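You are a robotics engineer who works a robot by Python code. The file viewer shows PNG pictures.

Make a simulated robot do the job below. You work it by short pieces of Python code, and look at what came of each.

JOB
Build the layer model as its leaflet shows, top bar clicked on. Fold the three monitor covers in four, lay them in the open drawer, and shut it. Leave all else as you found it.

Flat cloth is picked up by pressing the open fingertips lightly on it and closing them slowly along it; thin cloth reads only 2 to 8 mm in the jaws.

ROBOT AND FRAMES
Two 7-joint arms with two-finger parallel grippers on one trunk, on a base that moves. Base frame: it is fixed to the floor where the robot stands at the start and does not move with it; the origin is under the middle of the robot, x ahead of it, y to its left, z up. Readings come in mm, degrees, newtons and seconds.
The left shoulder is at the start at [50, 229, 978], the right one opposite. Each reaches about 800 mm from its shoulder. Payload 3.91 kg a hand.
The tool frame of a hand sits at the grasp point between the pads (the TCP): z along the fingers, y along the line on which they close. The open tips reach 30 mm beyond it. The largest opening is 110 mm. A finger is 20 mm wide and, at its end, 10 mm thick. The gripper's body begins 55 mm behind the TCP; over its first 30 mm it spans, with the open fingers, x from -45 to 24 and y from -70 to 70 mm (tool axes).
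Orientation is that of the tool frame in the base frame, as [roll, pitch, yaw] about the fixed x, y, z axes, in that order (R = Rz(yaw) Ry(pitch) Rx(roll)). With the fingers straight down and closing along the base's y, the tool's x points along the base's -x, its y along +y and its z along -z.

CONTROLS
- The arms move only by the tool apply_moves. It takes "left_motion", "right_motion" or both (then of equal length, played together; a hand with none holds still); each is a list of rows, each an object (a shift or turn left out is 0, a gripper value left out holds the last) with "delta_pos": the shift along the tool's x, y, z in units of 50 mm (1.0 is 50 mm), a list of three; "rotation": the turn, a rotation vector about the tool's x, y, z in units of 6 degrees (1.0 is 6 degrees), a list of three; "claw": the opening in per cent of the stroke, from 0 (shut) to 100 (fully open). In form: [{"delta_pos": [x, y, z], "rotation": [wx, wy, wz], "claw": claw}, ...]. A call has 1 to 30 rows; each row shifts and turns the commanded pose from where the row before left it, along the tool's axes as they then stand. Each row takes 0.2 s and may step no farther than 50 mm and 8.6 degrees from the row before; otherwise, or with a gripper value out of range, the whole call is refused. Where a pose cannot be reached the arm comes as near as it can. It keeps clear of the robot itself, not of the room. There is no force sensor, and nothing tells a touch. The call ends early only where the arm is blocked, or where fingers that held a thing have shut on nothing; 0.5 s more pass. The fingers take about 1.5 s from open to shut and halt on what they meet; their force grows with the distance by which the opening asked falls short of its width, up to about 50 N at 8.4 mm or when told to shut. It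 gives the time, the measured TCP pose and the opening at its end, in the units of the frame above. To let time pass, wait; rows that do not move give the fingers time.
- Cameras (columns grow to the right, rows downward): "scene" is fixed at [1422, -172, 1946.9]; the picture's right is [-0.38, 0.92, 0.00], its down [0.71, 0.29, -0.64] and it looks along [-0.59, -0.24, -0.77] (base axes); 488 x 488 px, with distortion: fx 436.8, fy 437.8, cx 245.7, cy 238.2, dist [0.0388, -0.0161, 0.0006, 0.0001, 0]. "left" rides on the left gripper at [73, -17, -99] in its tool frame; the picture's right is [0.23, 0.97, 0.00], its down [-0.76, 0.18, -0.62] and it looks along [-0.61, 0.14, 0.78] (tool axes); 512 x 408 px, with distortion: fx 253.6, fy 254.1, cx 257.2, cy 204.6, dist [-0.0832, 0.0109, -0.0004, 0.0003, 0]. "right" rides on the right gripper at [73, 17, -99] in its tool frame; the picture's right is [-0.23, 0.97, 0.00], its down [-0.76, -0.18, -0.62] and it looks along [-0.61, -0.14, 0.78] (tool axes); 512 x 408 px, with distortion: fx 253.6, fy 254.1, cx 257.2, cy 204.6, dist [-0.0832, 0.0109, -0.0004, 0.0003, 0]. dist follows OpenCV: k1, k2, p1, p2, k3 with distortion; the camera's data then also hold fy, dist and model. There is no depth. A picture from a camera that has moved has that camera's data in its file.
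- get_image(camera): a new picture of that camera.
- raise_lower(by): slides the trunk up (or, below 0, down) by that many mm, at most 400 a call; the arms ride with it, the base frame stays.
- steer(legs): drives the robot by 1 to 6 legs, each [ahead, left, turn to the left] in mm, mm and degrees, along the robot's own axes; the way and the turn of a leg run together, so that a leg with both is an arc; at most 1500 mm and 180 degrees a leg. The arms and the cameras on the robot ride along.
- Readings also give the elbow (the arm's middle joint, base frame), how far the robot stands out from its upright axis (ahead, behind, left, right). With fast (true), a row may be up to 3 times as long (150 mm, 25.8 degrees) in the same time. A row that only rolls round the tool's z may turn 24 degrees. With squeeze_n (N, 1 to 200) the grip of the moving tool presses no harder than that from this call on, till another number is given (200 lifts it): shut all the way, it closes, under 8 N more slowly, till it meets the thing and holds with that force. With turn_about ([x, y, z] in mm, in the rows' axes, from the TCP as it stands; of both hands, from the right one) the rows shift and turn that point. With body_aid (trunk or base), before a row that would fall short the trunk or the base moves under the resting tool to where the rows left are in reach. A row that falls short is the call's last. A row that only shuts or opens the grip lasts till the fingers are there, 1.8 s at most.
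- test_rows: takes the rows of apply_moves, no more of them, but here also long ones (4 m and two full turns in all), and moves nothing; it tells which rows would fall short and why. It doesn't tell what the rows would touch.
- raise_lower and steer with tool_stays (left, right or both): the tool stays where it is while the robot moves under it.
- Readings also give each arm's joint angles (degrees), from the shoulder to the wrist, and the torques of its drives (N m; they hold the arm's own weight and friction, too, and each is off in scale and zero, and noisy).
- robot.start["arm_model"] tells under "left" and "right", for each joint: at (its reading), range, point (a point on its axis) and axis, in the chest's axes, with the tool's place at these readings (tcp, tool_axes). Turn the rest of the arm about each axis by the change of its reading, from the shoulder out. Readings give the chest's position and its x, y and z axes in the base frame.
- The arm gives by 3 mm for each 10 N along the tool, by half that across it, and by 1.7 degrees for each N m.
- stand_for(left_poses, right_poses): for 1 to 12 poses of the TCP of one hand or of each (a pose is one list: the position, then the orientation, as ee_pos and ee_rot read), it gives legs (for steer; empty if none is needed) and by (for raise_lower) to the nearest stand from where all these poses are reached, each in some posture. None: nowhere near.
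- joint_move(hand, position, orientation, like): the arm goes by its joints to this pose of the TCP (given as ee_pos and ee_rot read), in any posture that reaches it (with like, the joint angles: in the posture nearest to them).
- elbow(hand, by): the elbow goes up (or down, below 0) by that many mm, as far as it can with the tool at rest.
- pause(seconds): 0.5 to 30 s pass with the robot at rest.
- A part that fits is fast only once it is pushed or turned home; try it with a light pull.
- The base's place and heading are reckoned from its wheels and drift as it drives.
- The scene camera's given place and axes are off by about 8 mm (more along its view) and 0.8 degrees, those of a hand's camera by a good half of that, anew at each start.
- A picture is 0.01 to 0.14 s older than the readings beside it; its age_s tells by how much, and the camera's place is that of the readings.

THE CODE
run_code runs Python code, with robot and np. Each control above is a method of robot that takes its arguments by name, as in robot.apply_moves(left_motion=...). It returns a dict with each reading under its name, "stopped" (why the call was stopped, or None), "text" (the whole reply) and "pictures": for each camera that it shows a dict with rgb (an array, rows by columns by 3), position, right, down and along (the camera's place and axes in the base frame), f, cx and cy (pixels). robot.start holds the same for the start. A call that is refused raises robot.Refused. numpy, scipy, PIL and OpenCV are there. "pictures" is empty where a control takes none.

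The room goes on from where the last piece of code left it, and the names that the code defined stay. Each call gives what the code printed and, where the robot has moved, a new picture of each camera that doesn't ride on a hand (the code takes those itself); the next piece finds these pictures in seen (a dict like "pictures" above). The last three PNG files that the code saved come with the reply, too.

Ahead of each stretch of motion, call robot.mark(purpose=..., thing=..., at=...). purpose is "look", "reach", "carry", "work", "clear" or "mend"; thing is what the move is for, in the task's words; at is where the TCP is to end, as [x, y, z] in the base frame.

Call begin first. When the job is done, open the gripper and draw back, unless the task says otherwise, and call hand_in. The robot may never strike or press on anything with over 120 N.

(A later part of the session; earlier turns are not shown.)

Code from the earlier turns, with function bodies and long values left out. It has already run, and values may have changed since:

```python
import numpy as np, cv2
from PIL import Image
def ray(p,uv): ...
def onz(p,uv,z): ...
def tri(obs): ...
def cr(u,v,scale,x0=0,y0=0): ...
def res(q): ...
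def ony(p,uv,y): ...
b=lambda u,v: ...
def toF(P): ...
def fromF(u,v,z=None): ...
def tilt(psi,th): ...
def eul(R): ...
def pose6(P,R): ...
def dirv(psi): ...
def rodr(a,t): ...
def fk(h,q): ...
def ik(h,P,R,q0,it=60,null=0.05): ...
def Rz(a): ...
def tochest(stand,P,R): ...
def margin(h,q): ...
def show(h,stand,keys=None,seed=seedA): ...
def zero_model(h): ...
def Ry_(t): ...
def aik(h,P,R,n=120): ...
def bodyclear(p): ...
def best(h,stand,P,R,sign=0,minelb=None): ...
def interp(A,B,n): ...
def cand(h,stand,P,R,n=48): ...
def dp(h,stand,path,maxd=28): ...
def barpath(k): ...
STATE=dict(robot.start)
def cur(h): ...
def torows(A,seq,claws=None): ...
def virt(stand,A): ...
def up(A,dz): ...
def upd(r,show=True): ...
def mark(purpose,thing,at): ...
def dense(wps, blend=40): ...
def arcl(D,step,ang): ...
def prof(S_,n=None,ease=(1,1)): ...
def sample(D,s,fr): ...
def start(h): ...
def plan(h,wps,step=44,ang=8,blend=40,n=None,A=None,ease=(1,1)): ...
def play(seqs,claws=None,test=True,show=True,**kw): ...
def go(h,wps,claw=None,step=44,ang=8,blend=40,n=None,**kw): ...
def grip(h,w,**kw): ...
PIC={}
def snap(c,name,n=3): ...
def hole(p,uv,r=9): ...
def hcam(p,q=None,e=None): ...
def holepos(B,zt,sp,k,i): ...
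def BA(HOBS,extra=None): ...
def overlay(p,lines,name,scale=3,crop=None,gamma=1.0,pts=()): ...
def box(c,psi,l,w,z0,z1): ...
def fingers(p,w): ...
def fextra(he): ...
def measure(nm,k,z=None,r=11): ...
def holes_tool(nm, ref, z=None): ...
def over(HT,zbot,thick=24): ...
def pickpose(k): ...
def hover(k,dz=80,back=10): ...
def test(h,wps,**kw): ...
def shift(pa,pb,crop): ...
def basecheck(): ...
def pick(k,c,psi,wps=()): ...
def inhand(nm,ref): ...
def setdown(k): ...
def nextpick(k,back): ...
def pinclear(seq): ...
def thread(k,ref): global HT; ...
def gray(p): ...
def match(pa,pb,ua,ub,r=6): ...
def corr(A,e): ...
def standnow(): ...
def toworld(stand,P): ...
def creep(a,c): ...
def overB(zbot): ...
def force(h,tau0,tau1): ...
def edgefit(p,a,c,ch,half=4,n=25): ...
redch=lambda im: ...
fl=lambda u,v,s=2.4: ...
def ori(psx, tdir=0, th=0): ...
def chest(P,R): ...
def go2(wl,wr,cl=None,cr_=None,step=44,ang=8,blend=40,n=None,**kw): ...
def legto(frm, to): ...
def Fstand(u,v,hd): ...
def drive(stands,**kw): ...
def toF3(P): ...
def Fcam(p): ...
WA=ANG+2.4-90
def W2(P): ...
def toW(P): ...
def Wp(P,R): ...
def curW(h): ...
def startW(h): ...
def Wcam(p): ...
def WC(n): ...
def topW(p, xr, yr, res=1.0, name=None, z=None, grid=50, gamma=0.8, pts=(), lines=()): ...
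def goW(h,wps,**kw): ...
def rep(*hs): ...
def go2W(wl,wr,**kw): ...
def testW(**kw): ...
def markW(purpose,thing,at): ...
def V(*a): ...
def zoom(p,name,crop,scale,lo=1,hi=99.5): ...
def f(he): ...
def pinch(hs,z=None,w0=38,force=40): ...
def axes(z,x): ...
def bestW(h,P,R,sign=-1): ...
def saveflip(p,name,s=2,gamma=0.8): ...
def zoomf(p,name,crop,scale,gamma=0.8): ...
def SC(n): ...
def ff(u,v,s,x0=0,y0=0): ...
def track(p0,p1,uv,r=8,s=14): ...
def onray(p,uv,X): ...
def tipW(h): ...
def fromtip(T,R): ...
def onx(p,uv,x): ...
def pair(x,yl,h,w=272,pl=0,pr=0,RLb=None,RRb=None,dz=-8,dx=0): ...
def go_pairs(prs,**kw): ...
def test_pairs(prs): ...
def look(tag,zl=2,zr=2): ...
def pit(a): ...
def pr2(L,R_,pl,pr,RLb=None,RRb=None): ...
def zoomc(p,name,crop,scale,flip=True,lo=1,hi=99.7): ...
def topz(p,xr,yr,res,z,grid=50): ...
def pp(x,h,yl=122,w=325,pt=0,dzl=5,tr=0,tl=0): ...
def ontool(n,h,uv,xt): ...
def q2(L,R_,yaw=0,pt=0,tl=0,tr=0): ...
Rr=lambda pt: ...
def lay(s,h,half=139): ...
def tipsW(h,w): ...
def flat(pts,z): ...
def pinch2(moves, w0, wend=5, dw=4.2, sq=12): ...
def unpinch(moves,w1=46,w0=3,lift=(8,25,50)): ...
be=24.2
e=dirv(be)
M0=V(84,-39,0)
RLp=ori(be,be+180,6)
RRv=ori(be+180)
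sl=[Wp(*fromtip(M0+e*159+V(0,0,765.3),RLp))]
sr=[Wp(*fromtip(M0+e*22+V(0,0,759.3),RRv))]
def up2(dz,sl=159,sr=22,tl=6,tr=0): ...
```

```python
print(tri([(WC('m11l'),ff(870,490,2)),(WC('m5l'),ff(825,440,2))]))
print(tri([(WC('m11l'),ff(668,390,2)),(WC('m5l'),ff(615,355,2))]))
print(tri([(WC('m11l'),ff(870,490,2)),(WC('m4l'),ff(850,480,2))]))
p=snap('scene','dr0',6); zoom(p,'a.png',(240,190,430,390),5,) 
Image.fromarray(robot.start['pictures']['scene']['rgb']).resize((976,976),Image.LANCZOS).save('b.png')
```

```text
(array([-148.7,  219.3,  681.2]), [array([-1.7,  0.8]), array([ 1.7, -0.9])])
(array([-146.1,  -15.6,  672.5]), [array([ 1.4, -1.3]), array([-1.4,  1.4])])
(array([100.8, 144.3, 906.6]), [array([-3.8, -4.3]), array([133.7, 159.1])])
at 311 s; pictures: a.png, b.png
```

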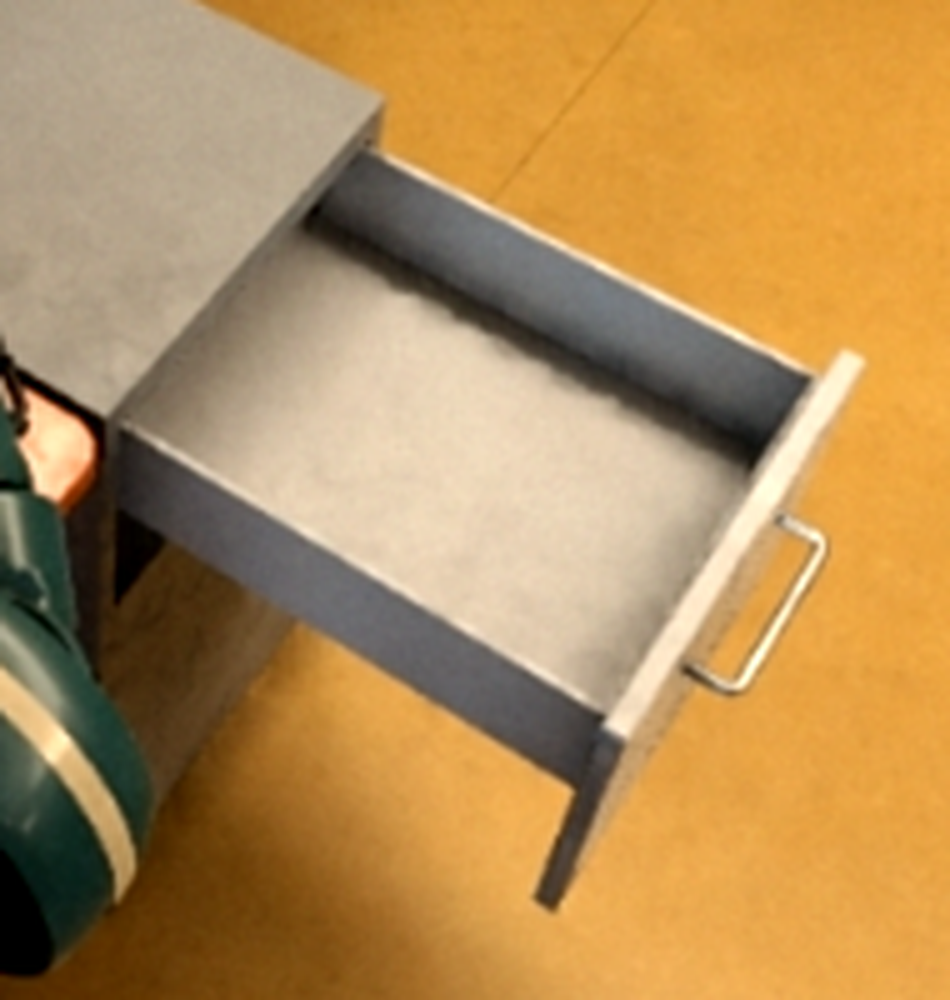

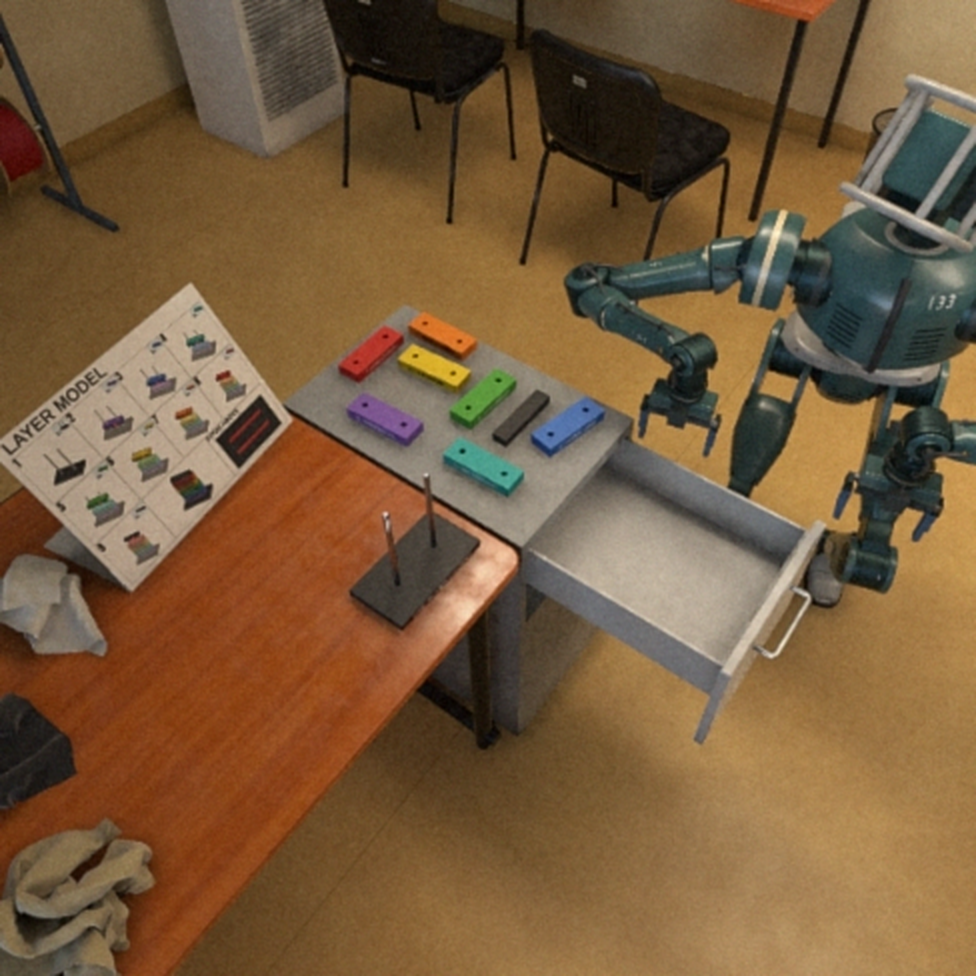

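```python
sc=SC('dr0'); U=lambda u,v:cr(u,v,5,240,190)
def onyW(c,uv,y):
    d=ray(c,uv); o=np.array(c['position']); return o+d*(y-o[1])/d[1]
for nm,uv in [('cab near',(107,415)),('cab far',(383,102))]: print(nm,[onz(sc,U(*uv),z).round() for z in (750,761)])
for nm,uv in [('panel out near',(622,737)),('panel out far',(862,358)),('panel in near',(603,727)),('panel in far',(843,350))]: print(nm,onz(sc,U(*uv),749).round())
for z in (700,715,730,745):
    print(z,[onz(sc,U(*uv),z).round()[:2] for uv in [(125,425),(605,722),(372,148),(815,372)]])
print(sc['position'])
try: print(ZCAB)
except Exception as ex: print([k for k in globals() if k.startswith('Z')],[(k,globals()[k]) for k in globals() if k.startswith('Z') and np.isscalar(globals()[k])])
```

```text
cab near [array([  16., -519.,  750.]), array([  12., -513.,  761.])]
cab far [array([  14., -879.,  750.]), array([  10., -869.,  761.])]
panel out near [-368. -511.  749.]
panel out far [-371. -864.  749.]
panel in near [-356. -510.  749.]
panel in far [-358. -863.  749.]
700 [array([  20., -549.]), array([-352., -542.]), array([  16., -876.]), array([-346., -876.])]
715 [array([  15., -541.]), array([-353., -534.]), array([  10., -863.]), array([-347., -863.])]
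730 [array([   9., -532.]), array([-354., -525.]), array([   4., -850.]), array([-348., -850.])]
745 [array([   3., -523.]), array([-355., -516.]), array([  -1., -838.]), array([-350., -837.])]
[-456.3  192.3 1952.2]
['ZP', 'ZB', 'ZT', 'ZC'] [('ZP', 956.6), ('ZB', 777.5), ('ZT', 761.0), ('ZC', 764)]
at 311 s; pictures: none, as the robot has not moved
```

```python
print([onyW(sc,U(*uv),-526).round() for uv in [(118,512),(573,790)]],[onyW(sc,U(*uv),-847).round() for uv in [(305,218),(752,470)]],onyW(sc,U(553,912),-511).round())
def standW(x,y,hd,z): P=W2((x,y,0)); return (P[0],P[1],hd+WA,z)
def bestS(h,S,P,R,minz=None):
    Pc,Rr_=tochest(S,*Wp(P,R)); r=aik(h,Pc,Rr_)
    if r is None: return -99,None
    Q,M,El,Wc=r
    cl=np.min([bodyclear(El*(1-t)+Wc*t) for t in (0,.33,.66,1)],0)-50
    sc_=np.minimum(M,cl/2.5); sc_=np.minimum(sc_,(Q[:,3]-8)/2); sc_=np.where(np.sign(Q[:,5])==-1,sc_,-99)
    i=np.argmax(sc_); Ew=toW(Rz(S[2])@El[i]+V(S[0],S[1],S[3])); return round(float(sc_[i])),Ew.round()
def drw(y,h,pt,zf=640,xc=-172,half=68.5,tl=2,az=0):
    # pair axis along +x (left hand at +x); fingers pitched by pt toward -y
    Pm=rodr(V(-1,0,0),np.radians(pt)); c=V(xc,y,zf+h); ex=dirv(az)
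    return fromtip(c+ex*half+V(0,0,5),Rz(az)@Pm@ori(0,180,tl)),fromtip(c-ex*half,Rz(az)@Pm@ori(180,0,tl))
print(drw(-800,170,30)[0][1][:,2])
pts=[drw(-815,200,35),drw(-805,160,35),drw(-740,125,25),drw(-680,75,12),drw(-625,20,3)]
for S in [(-300,-200,-75,1151),(-300,-230,-80,1151),(-260,-230,-85,1151),(-260,-230,-85,1080),(-260,-200,-85,1080),(-300,-200,-75,1080),(-230,-230,-90,1100),(-230,-260,-90,1151)]:
    print(S,[(bestS('left',standW(*S),*a)[0],bestS('right',standW(*S),*b_)[0]) for a,b_ in pts],bestS('left',standW(*S),*pts[-1][0])[1])
```

```text
[array([   8., -526.,  630.]), array([-352., -526.,  632.])] [array([  50., -847.,  621.]), array([-337., -847.,  603.])] [-371. -511.  496.]
[-0.  -0.5 -0.9]
(-300, -200, -75, 1151) [(32, 38), (32, 37), (36, 40), (36, 39), (35, 37)] [  68. -366.  934.]
(-300, -230, -80, 1151) [(40, 39), (39, 38), (43, 40), (42, 39), (41, 38)] [ 112. -411.  963.]
(-260, -230, -85, 1151) [(42, 39), (42, 38), (45, 40), (44, 40), (43, 38)] [ 142. -455.  979.]
(-260, -230, -85, 1080) [(44, 41), (44, 41), (40, 41), (40, 41), (41, 41)] [ 160. -480.  968.]
(-260, -200, -85, 1080) [(40, 37), (40, 38), (44, 41), (44, 40), (44, 40)] [ 148. -465.  979.]
(-300, -200, -75, 1080) [(34, 40), (35, 40), (39, 42), (40, 43), (40, 43)] [ 113. -408.  952.]
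(-230, -230, -90, 1100) [(45, 39), (45, 39), (38, 40), (39, 40), (40, 40)] [ 171. -503.  968.]
(-230, -260, -90, 1151) [(41, 40), (42, 40), (37, 41), (38, 40), (42, 40)] [ 168. -504.  977.]
at 311 s; pictures: none, as the robot has not moved
```

```python
pts=[drw(-815,200,35,636),drw(-805,160,35,636),drw(-740,125,25,636),drw(-680,75,12,636),drw(-625,20,3,636)]
def elbrange(h,S,P,R,thr=8):
    Pc,Rr_=tochest(S,*Wp(P,R)); Q,M,El,Wc=aik(h,Pc,Rr_); ok=(M>thr)&(Q[:,5]<0)
    Ew=np.array([toW(Rz(S[2])@x+V(S[0],S[1],S[3])) for x in El[ok]]); return Ew[:,0].max().round(), Ew[np.argmax(Ew[:,0])].round()
for S in [(-400,-215,-72,1151),(-420,-215,-70,1151),(-380,-215,-75,1151),(-400,-230,-78,1151),(-380,-220,-80,1151),(-360,-215,-75,1151)]:
    print(S,[(bestS('left',standW(*S),*a)[0],bestS('right',standW(*S),*b_)[0]) for a,b_ in pts],[elbrange('left',standW(*S),*pts[i][0])[1] for i in (1,-1)])
print(toW(STATE['left_elbow']),toW(STATE['right_elbow']))
```

```text
(-400, -215, -72, 1151) [(32, 32), (31, 31), (35, 31), (35, 30), (34, 28)] [array([  28., -420., 1072.]), array([  39., -389., 1028.])]
(-420, -215, -70, 1151) [(30, 30), (29, 29), (34, 30), (33, 29), (32, 27)] [array([   8., -412., 1072.]), array([  20., -378., 1027.])]
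(-380, -215, -75, 1151) [(34, 31), (34, 30), (38, 31), (37, 30), (36, 28)] [array([  50., -432., 1072.]), array([  59., -397., 1020.])]
(-400, -230, -78, 1151) [(38, 24), (37, 23), (41, 24), (40, 23), (39, 21)] [array([  55., -436., 1073.]), array([  61., -404., 1029.])]
(-380, -220, -80, 1151) [(38, 24), (38, 23), (41, 24), (40, 24), (39, 22)] [array([  66., -443., 1073.]), array([  73., -407., 1020.])]
(-360, -215, -75, 1151) [(34, 34), (34, 33), (38, 35), (37, 34), (36, 32)] [array([  61., -436., 1064.]), array([  71., -406., 1020.])]
[ 129.1  310.8 1188.1] [  45.6 -328.6 1223. ]
at 311 s; pictures: none, as the robot has not moved
```

```python
def driveW(stands,**kw):
    r=drive([standW(x,y,hd,0)[:3] for x,y,hd in stands],**kw); sn=standnow(); print('W stand',toW((sn[0],sn[1],sn[3])).round(),round((sn[2]-WA+180)%360-180,1)); return r
markW('carry','folded beige monitor cover to the drawer',(-373,-624,1000))
r=driveW([(-420,60,-25),(-400,-215,-72)])
print(curW('left')[0],curW('right')[0],STATE['left_grip_width'],STATE['right_grip_width'])
look('d1'); zoom(PIC['d1s'],'c.png',(200,150,488,450),3)
```

```text
legs [[-178.0, -81.0, -25.0], [225.0, -172.0, -47.0]]
t 315.3 None F [314.2 406.6] hd -158.1 [1043.0, -128.8, -171.9] [560.0, 300.0, 300.0, 490.0]
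W stand [-400. -208. 1150.] -70.5
[-310.1 -666.4 1000.8] [-408.6 -564.3  996.2] 3.0 3.0
at 317 s; pictures: scene, a.png, b.png, c.png
```

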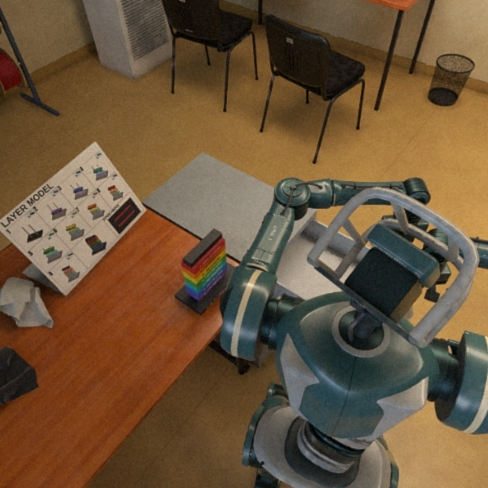

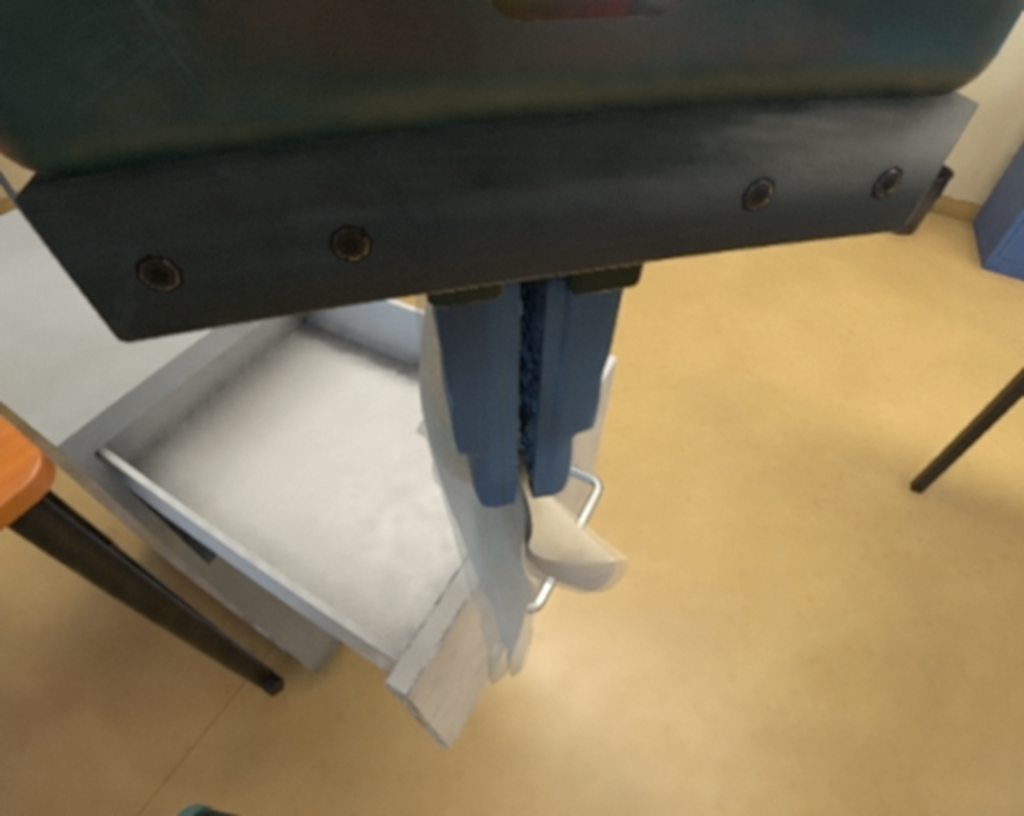

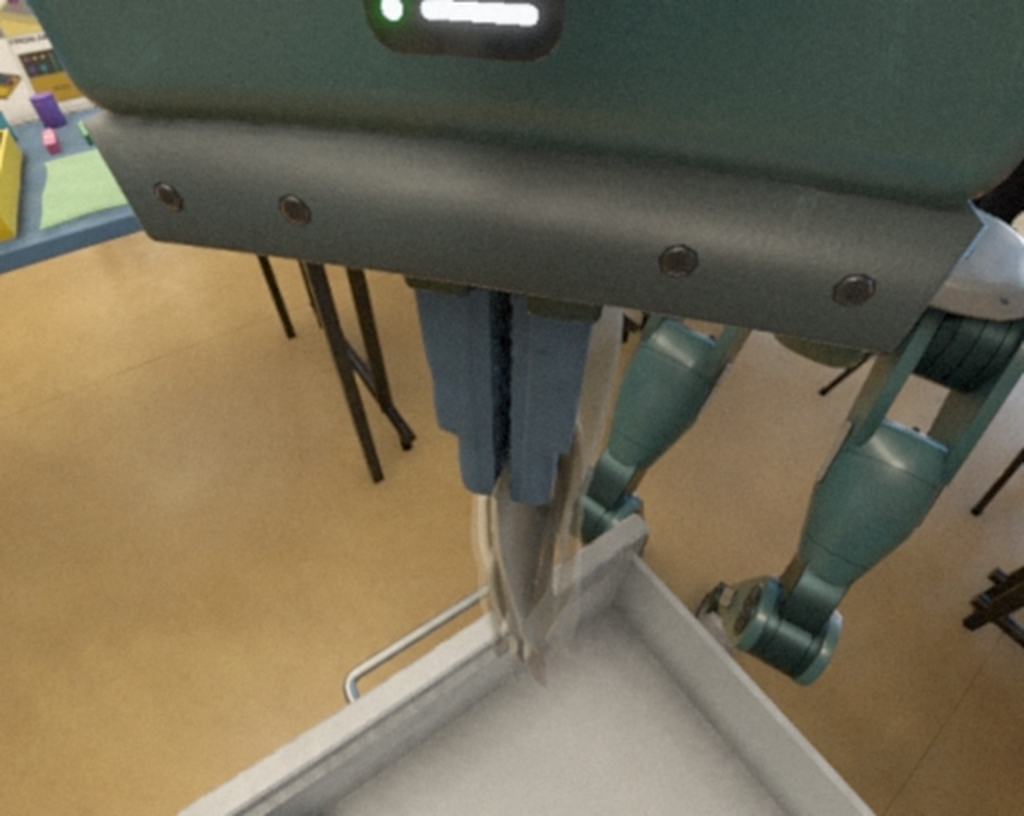

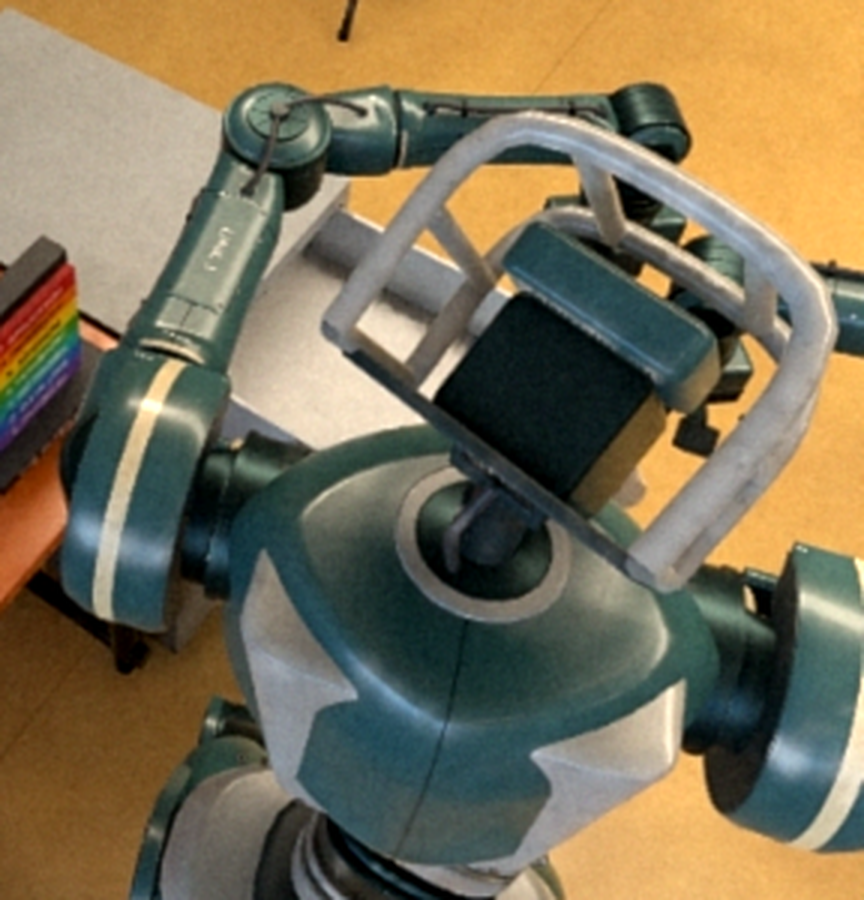

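```python
cr1,cl1=WC('d1r'),WC('d1l')
print('panel corner outer',tri([(cr1,ff(403,697,2)),(cl1,ff(636,514,2))]))
print('panel corner inner',tri([(cr1,ff(387,684,2)),(cl1,ff(648,527,2))]))
print('wall top at panel',tri([(cr1,ff(389,664,2)),(cl1,ff(637,556,2))]))
for nm,c,uv,z in [('near wall top back',cr1,(102,451),730),('near wall top front',cr1,(389,664),730),('far wall top',cr1,(385,301),730),('far wall top2',cr1,(420,313),730),('panel far top',cr1,(611,356),749),('cab corner',cr1,(58,446),761),('cab edge',cr1,(210,330),761),('near wall top',cl1,(868,812),730),('panel outer',cl1,(182,812),749)]:
    print(nm,onz(c,ff(*uv,2),z).round())
print('floor corner',onx(cl1,ff(615,603,2),-354).round(),onyW(cl1,ff(615,603,2),-532).round())
print('floor near edge',onyW(cl1,ff(780,812,2),-532).round(),'floor panel edge',onx(cl1,ff(335,808,2),-354).round(),'far floor',onyW(cr1,ff(400,366,2),-847).round())
topW(cr1,(-450,100),(-950,-450),0.7,'a.png',z=730); topW(cl1,(-450,100),(-950,-450),0.7,'b.png',z=730)
```

```text
panel corner outer (array([-354.8, -513.9,  747.1]), [array([ 2. , -0.3]), array([1.6, 0.2])])
panel corner inner (array([-341.3, -514.2,  747.1]), [array([ 2.3, -0.3]), array([1.9, 0.2])])
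wall top at panel (array([-330.8, -527.2,  729.6]), [array([ 0.5, -0.1]), array([0.4, 0.1])])
near wall top back [  18. -523.  730.]
near wall top front [-331. -528.  730.]
far wall top [ -71. -831.  730.]
far wall top2 [-122. -834.  730.]
panel far top [-344. -857.  749.]
cab corner [  20. -501.  761.]
cab edge [  28. -673.  761.]
near wall top [-124. -522.  730.]
panel outer [-341. -856.  749.]
floor corner [-354. -476.  510.] [-327. -532.  647.]
floor near edge [-137. -532.  645.] floor panel edge [-354. -840.  439.] far floor [ -53. -847.  602.]
at 317 s; pictures: a.png, b.png
```

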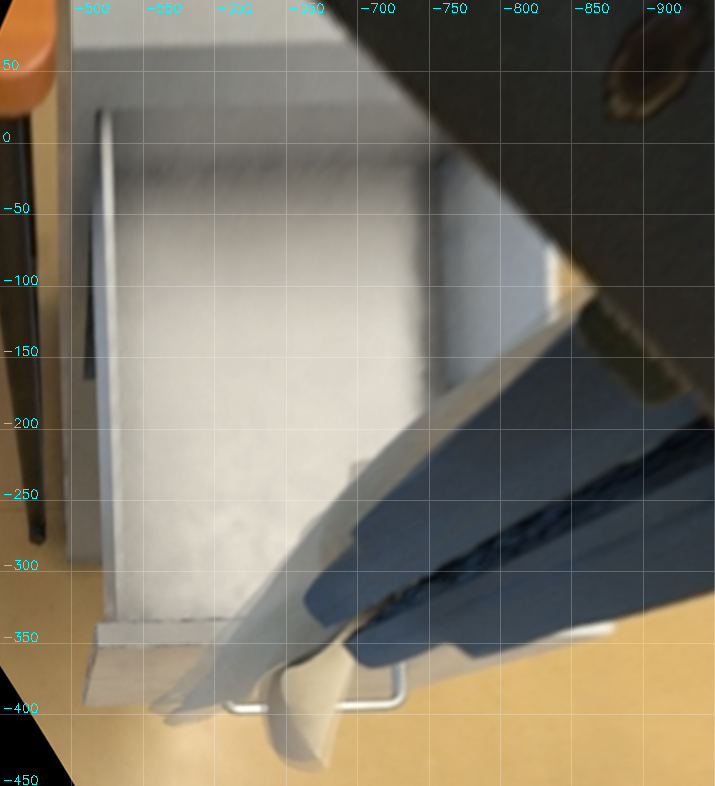

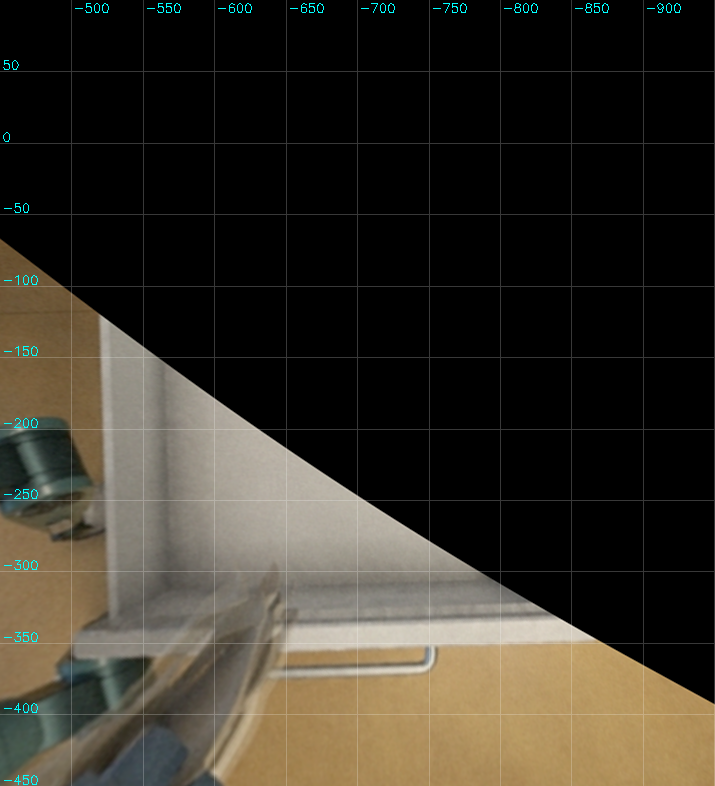

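```python
def drw(y,h,pt,zf=640,xc=-155,half=68.5,tl=2,az=1.3):
    Pm=rodr(V(-1,0,0),np.radians(pt)); c=V(xc,y,zf+h); ex=dirv(az)
    return fromtip(c+ex*half+V(0,0,5),Rz(az)@Pm@ori(0,180,tl)),fromtip(c-ex*half,Rz(az)@Pm@ori(180,0,tl))
tl_,tr_=tipW('left'),tipW('right'); print(tl_,tr_,np.linalg.norm(tl_-tr_),np.degrees(np.arctan2(*(tl_-tr_)[[1,0]])))
markW('carry','folded beige monitor cover into the drawer',(-224,-595,694))
go_pairs([drw(-650,320,5,xc=-295,az=-31,tl=3),drw(-690,305,12,xc=-220,az=-14),drw(-735,280,20,xc=-160,az=0),drw(-755,235,25),drw(-785,190,29)],step=30,ang=6,blend=40)
print(toW(STATE['left_elbow']))
robot.pause(seconds=0.8)
look('d2'); zoom(PIC['d2s'],'c.png',(200,150,488,450),3)
```

```text
[-311.6 -664.8  970.9] [-407.6 -565.5  966.2] 138.2137033300124 -45.988712069902476
t 320.7 left W [ -86.  -769.1  861.1] err [-0.2 -0.2 -0.1] grip 3.0 q [82, 25, -100, 71, 72, -49, -54]
t 320.7 right W [-224.2 -771.8  856.7] err [0.6 0.3 0.5] grip 3.0 q [90, 5, -116, 70, 68, -63, 5]
[  33.7 -411.4 1105.9]
at 322 s; pictures: scene, a.png, b.png, c.png
```

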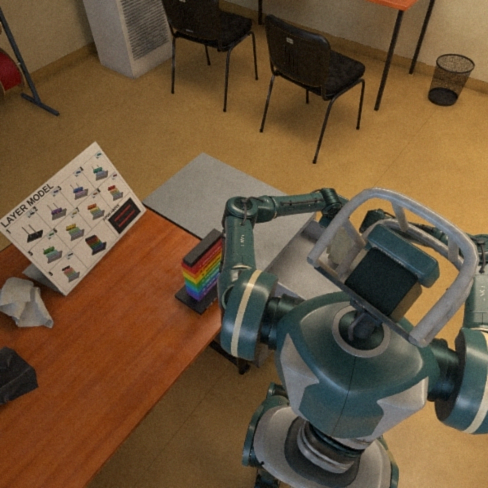

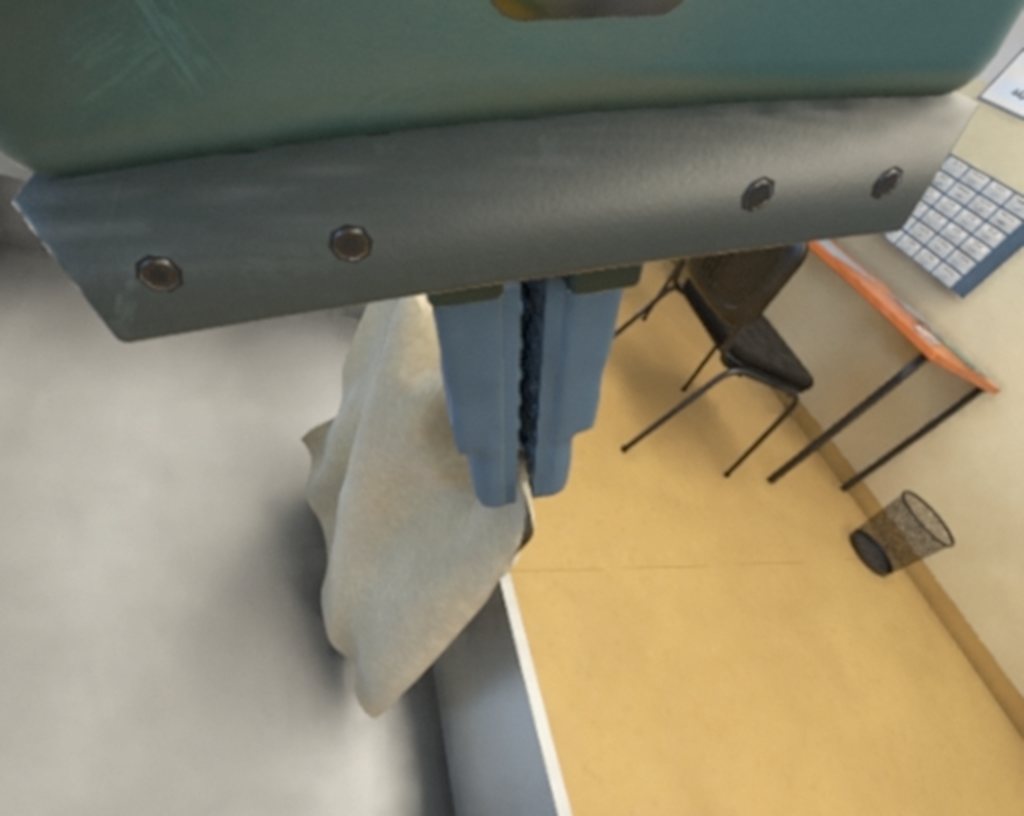

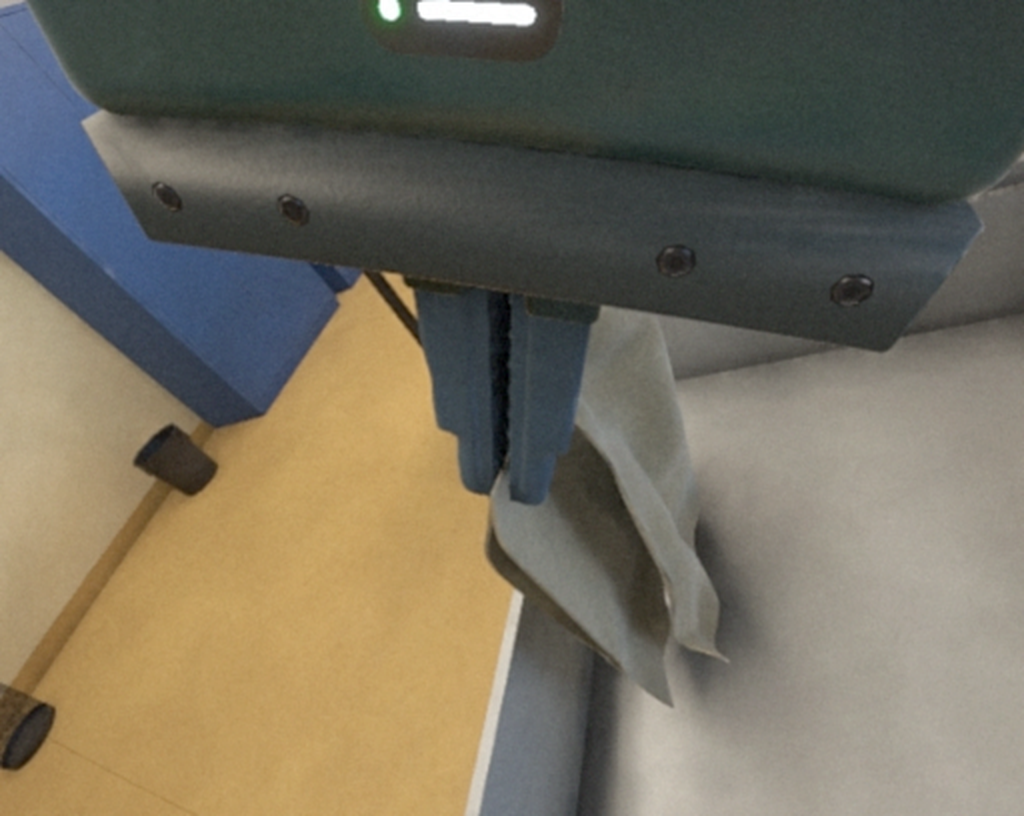

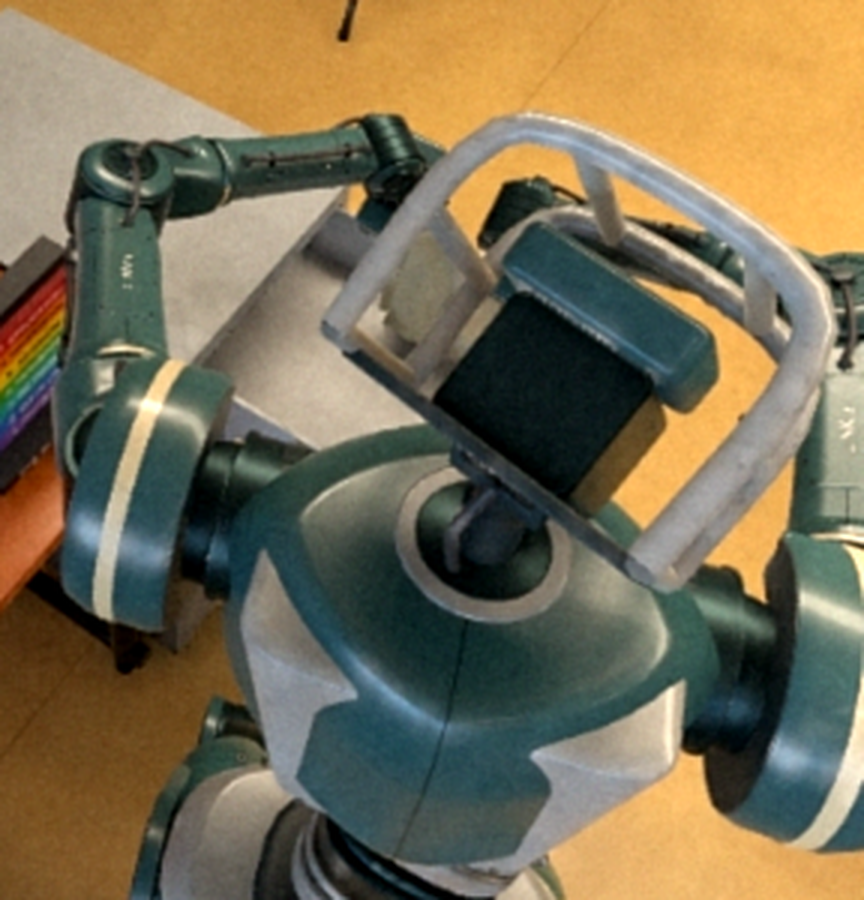

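```python
print(tri([(WC('d2r'),ff(302,438,2)),(WC('d2l'),ff(728,660,2))]))
go_pairs([drw(-792,180,30),drw(-770,158,27),drw(-730,130,21),drw(-680,92,12),drw(-632,54,5),drw(-596,24,0)],step=20,ang=5,blend=20)
print(toW(STATE['left_elbow']))
look('d3'); zoom(PIC['d3s'],'c.png',(200,150,488,450),3)
```

```text
(array([ -88.5, -750.9,  670.2]), [array([0.7, 0. ]), array([1. , 0.1])])
t 325.2 left W [ -85.4 -594.6  698.7] err [ 0.1 -0.2 -0.3] grip 2.6 q [70, 30, -109, 78, 79, -58, -55]
t 325.2 right W [-224.7 -597.8  694.4] err [-0.2 -0.2  0.4] grip 3.0 q [70, 1, -114, 69, 78, -58, 4]
[  50.6 -374.6 1047.9]
at 325 s; pictures: scene, a.png, b.png, c.png
```

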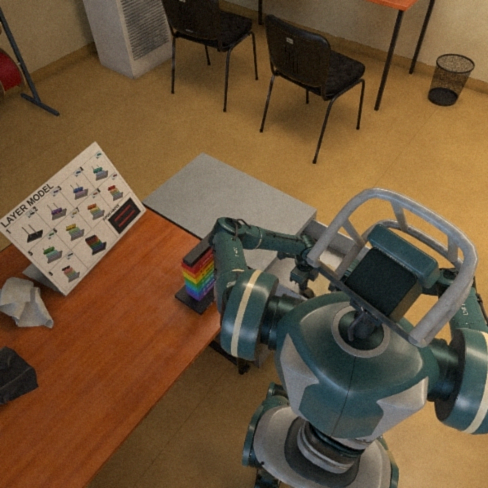

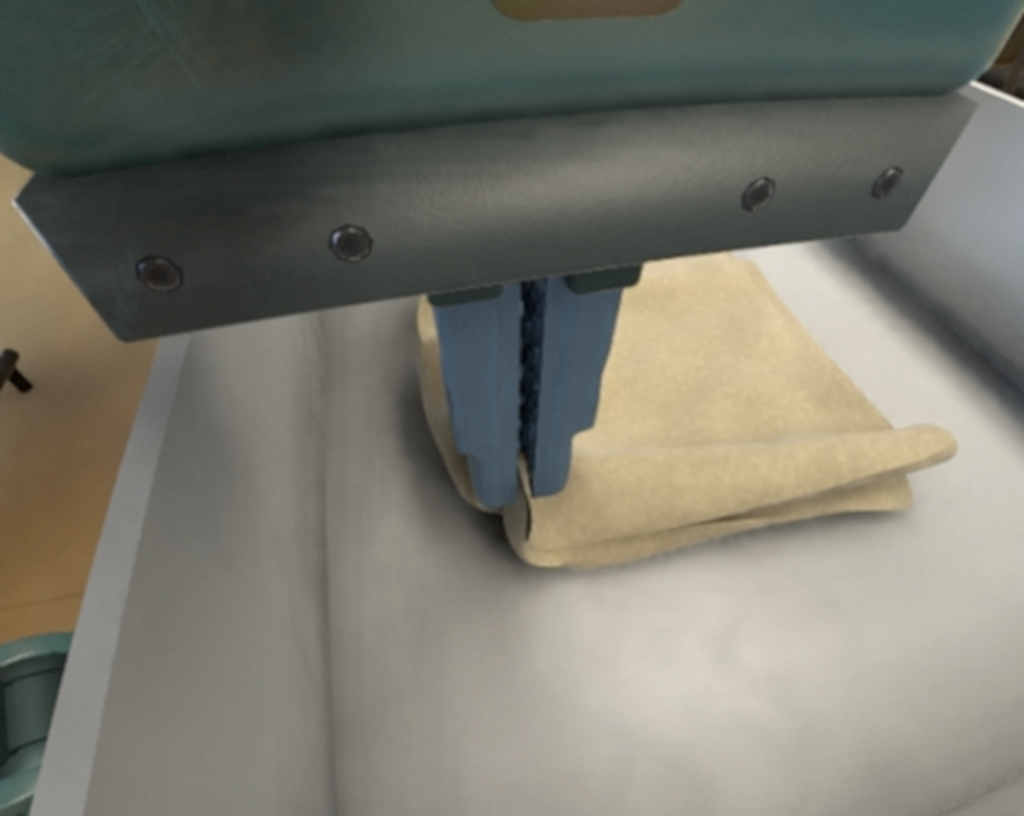

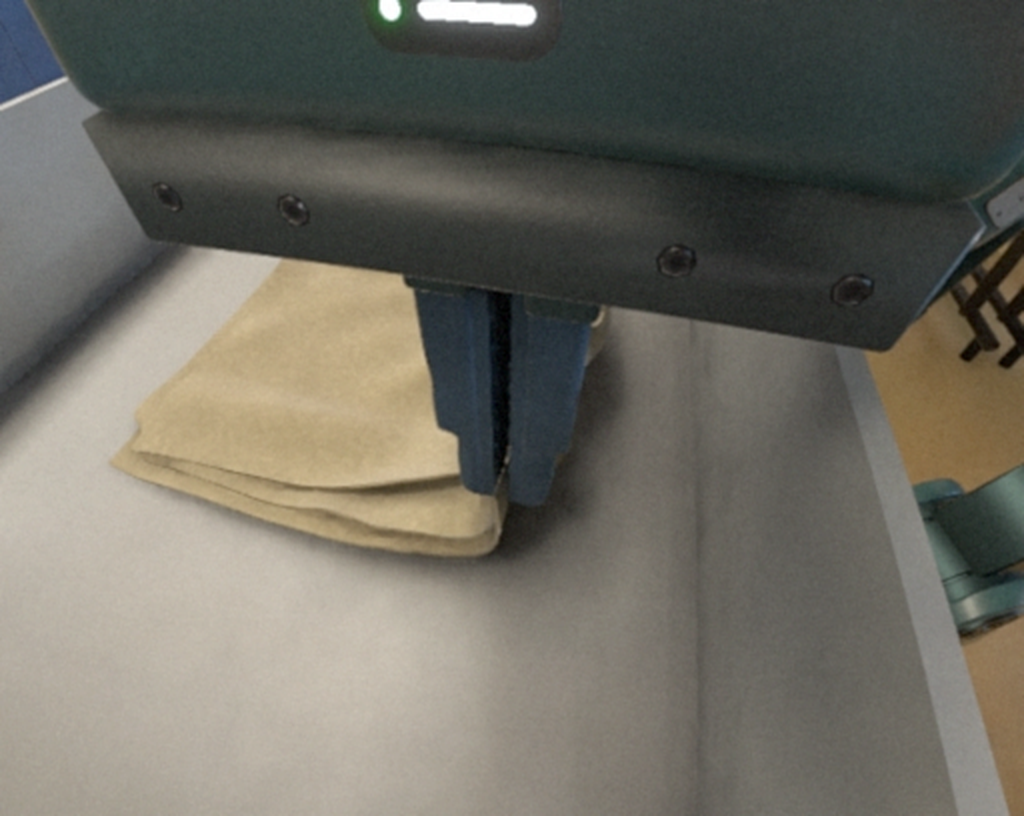

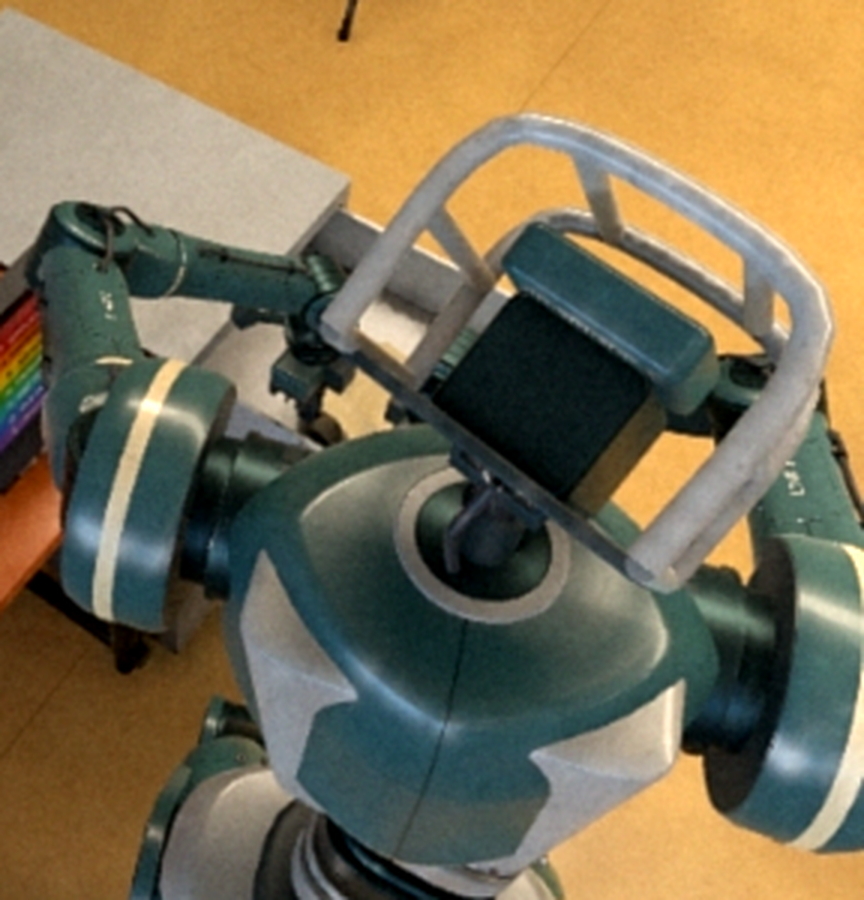

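```python
markW('clear','folded beige monitor cover',(-224,-640,900))
prs=[drw(-594,22,0),drw(-591,21,0),drw(-589,22,0),drw(-589,30,0),drw(-591,55,0)]
play({'left':[Wp(*a) for a,_ in prs],'right':[Wp(*b_) for _,b_ in prs]},{'left':[14,26,34,34,34],'right':[14,26,34,34,34]},show=False)
go_pairs([drw(-600,120,2,half=75),drw(-625,200,6,half=90)],step=36,cl=46,cr_=46)
look('d4')
topW(WC('d4r'),(-340,30),(-850,-510),0.45,'c.png',z=648,gamma=1.2)
```

```text
t 328.4 left W [ -64.1 -619.5  875.5] err [-0.   0.3  0.7] grip 45.9 q [87, 41, -102, 94, 85, -71, -54]
t 328.4 right W [-245.9 -623.5  870.5] err [0.2 0.5 0.7] grip 46.2 q [91, 12, -108, 93, 84, -72, 11]
at 328 s; pictures: scene, a.png, b.png, c.png
```

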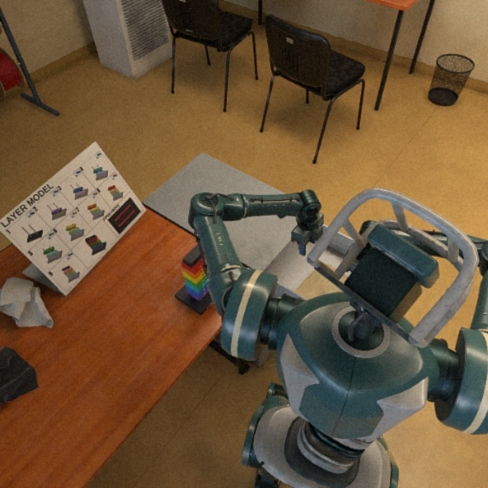

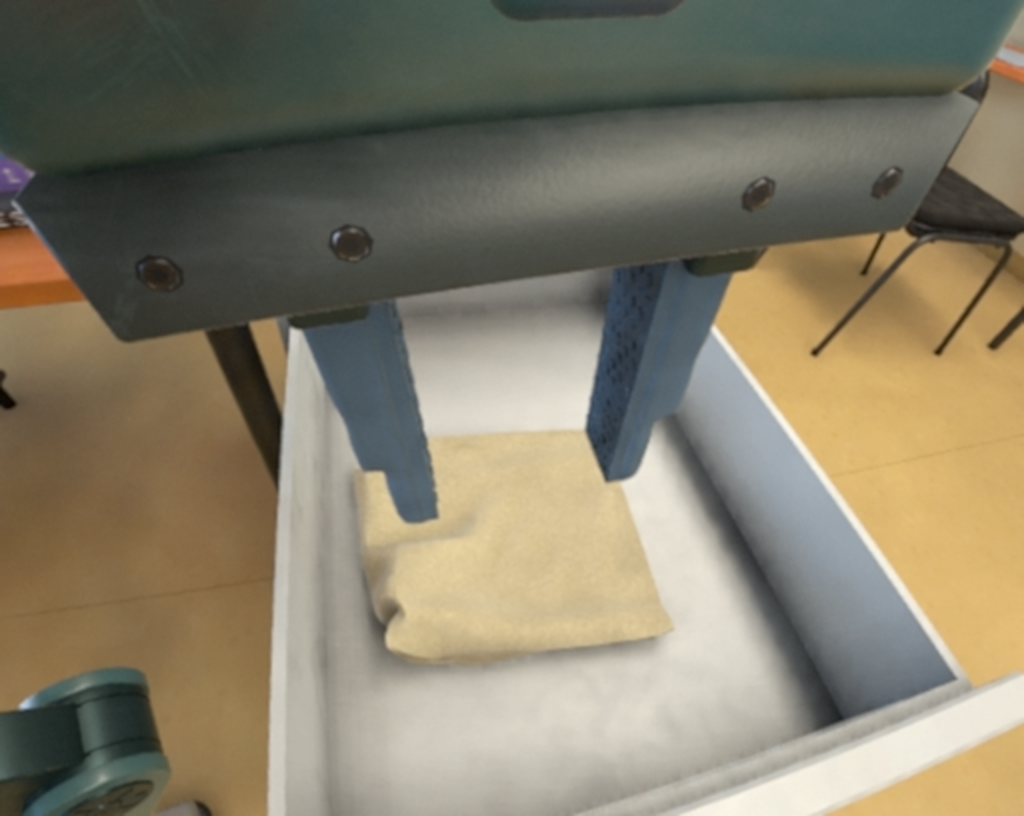

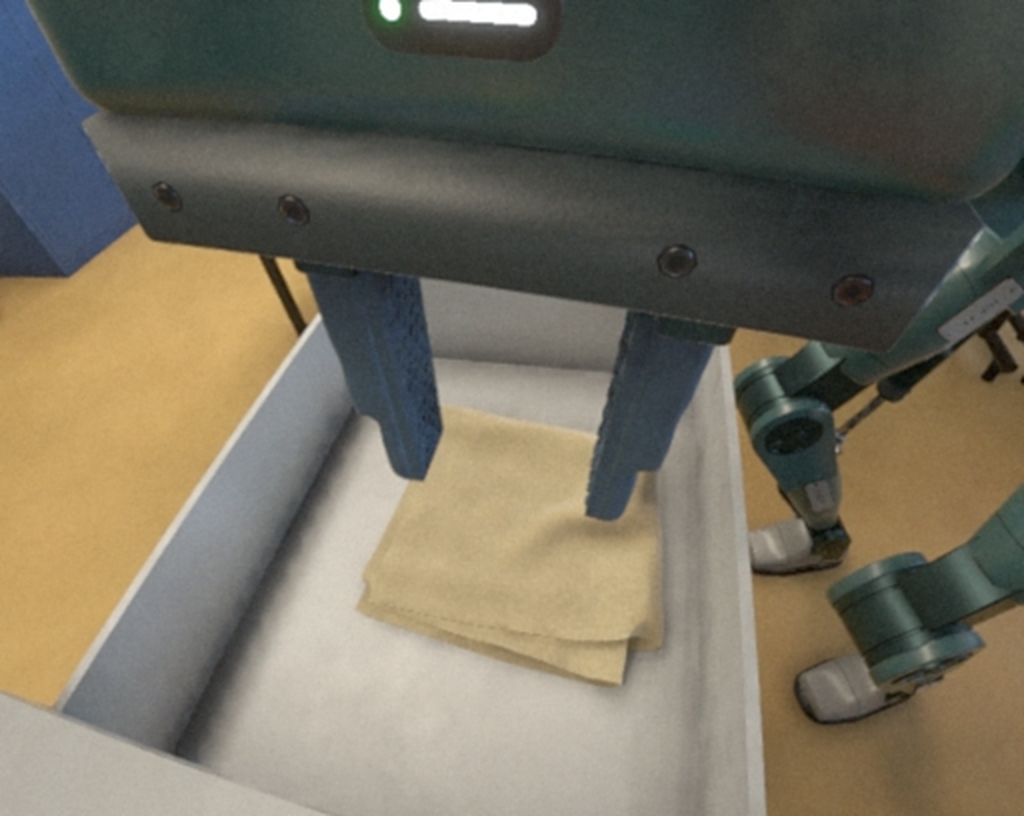

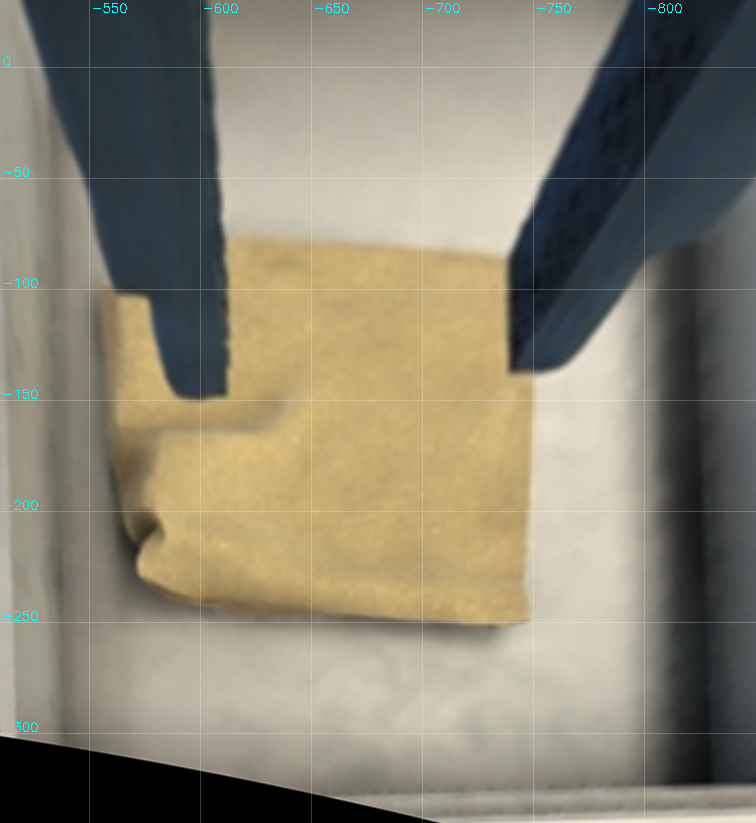

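```python
def standWnow():
    sn=standnow(); p_=toW((sn[0],sn[1],sn[3])); return p_[0],p_[1],(sn[2]-WA+180)%360-180
def rel(T,P,R):
    # pose (P,R) as it shall be in W at stand T -> the same pose of the arm at the present stand
    x,y,hd=standWnow(); Q=Rz(hd-T[2]); d=V(P[0]-T[0],P[1]-T[1],0)
    return V(x,y,P[2])+Q@d, Q@R
T1=(-230,60,0)
markW('reach','dark monitor cover',(250,175,1050))
a=rel(T1,V(255,185,1050),ori(157,0,5)); b_=rel(T1,V(200,-70,1050),ori(190,10,14))
print(a[0],b_[0])
ok=go2W([a],[b_],step=42,ang=8)
print(toW(STATE['left_elbow']))
if ok is not None or np.linalg.norm(curW('left')[0]-a[0])<5:
    r=driveW([(-400,20,-28),T1])
    look('e1')
```

```text
[-120.1 -623.  1050. ] [-378.8 -656.4 1050. ]
t 331.3 left W [-120.2 -623.3 1050.9] err [-0.1 -0.3  0.9] grip 45.9 q [105, 33, -93, 95, 98, -91, 39]
t 331.3 right W [-378.8 -655.8 1050.7] err [0.  0.6 0.7] grip 46.2 q [110, 42, -97, 116, 94, -84, 65]
[  63.  -375.1 1217. ]
legs [[-176.0, 152.0, 42.0], [157.0, 81.0, 28.0]]
t 335.4 None F [584.2 248. ] hd -89.2 [1268.8, -347.9, -102.7] [530.0, 300.0, 440.0, 480.0]
W stand [-230.   55. 1150.] -1.6
at 335 s; pictures: scene, a.png, b.png, c.png
```

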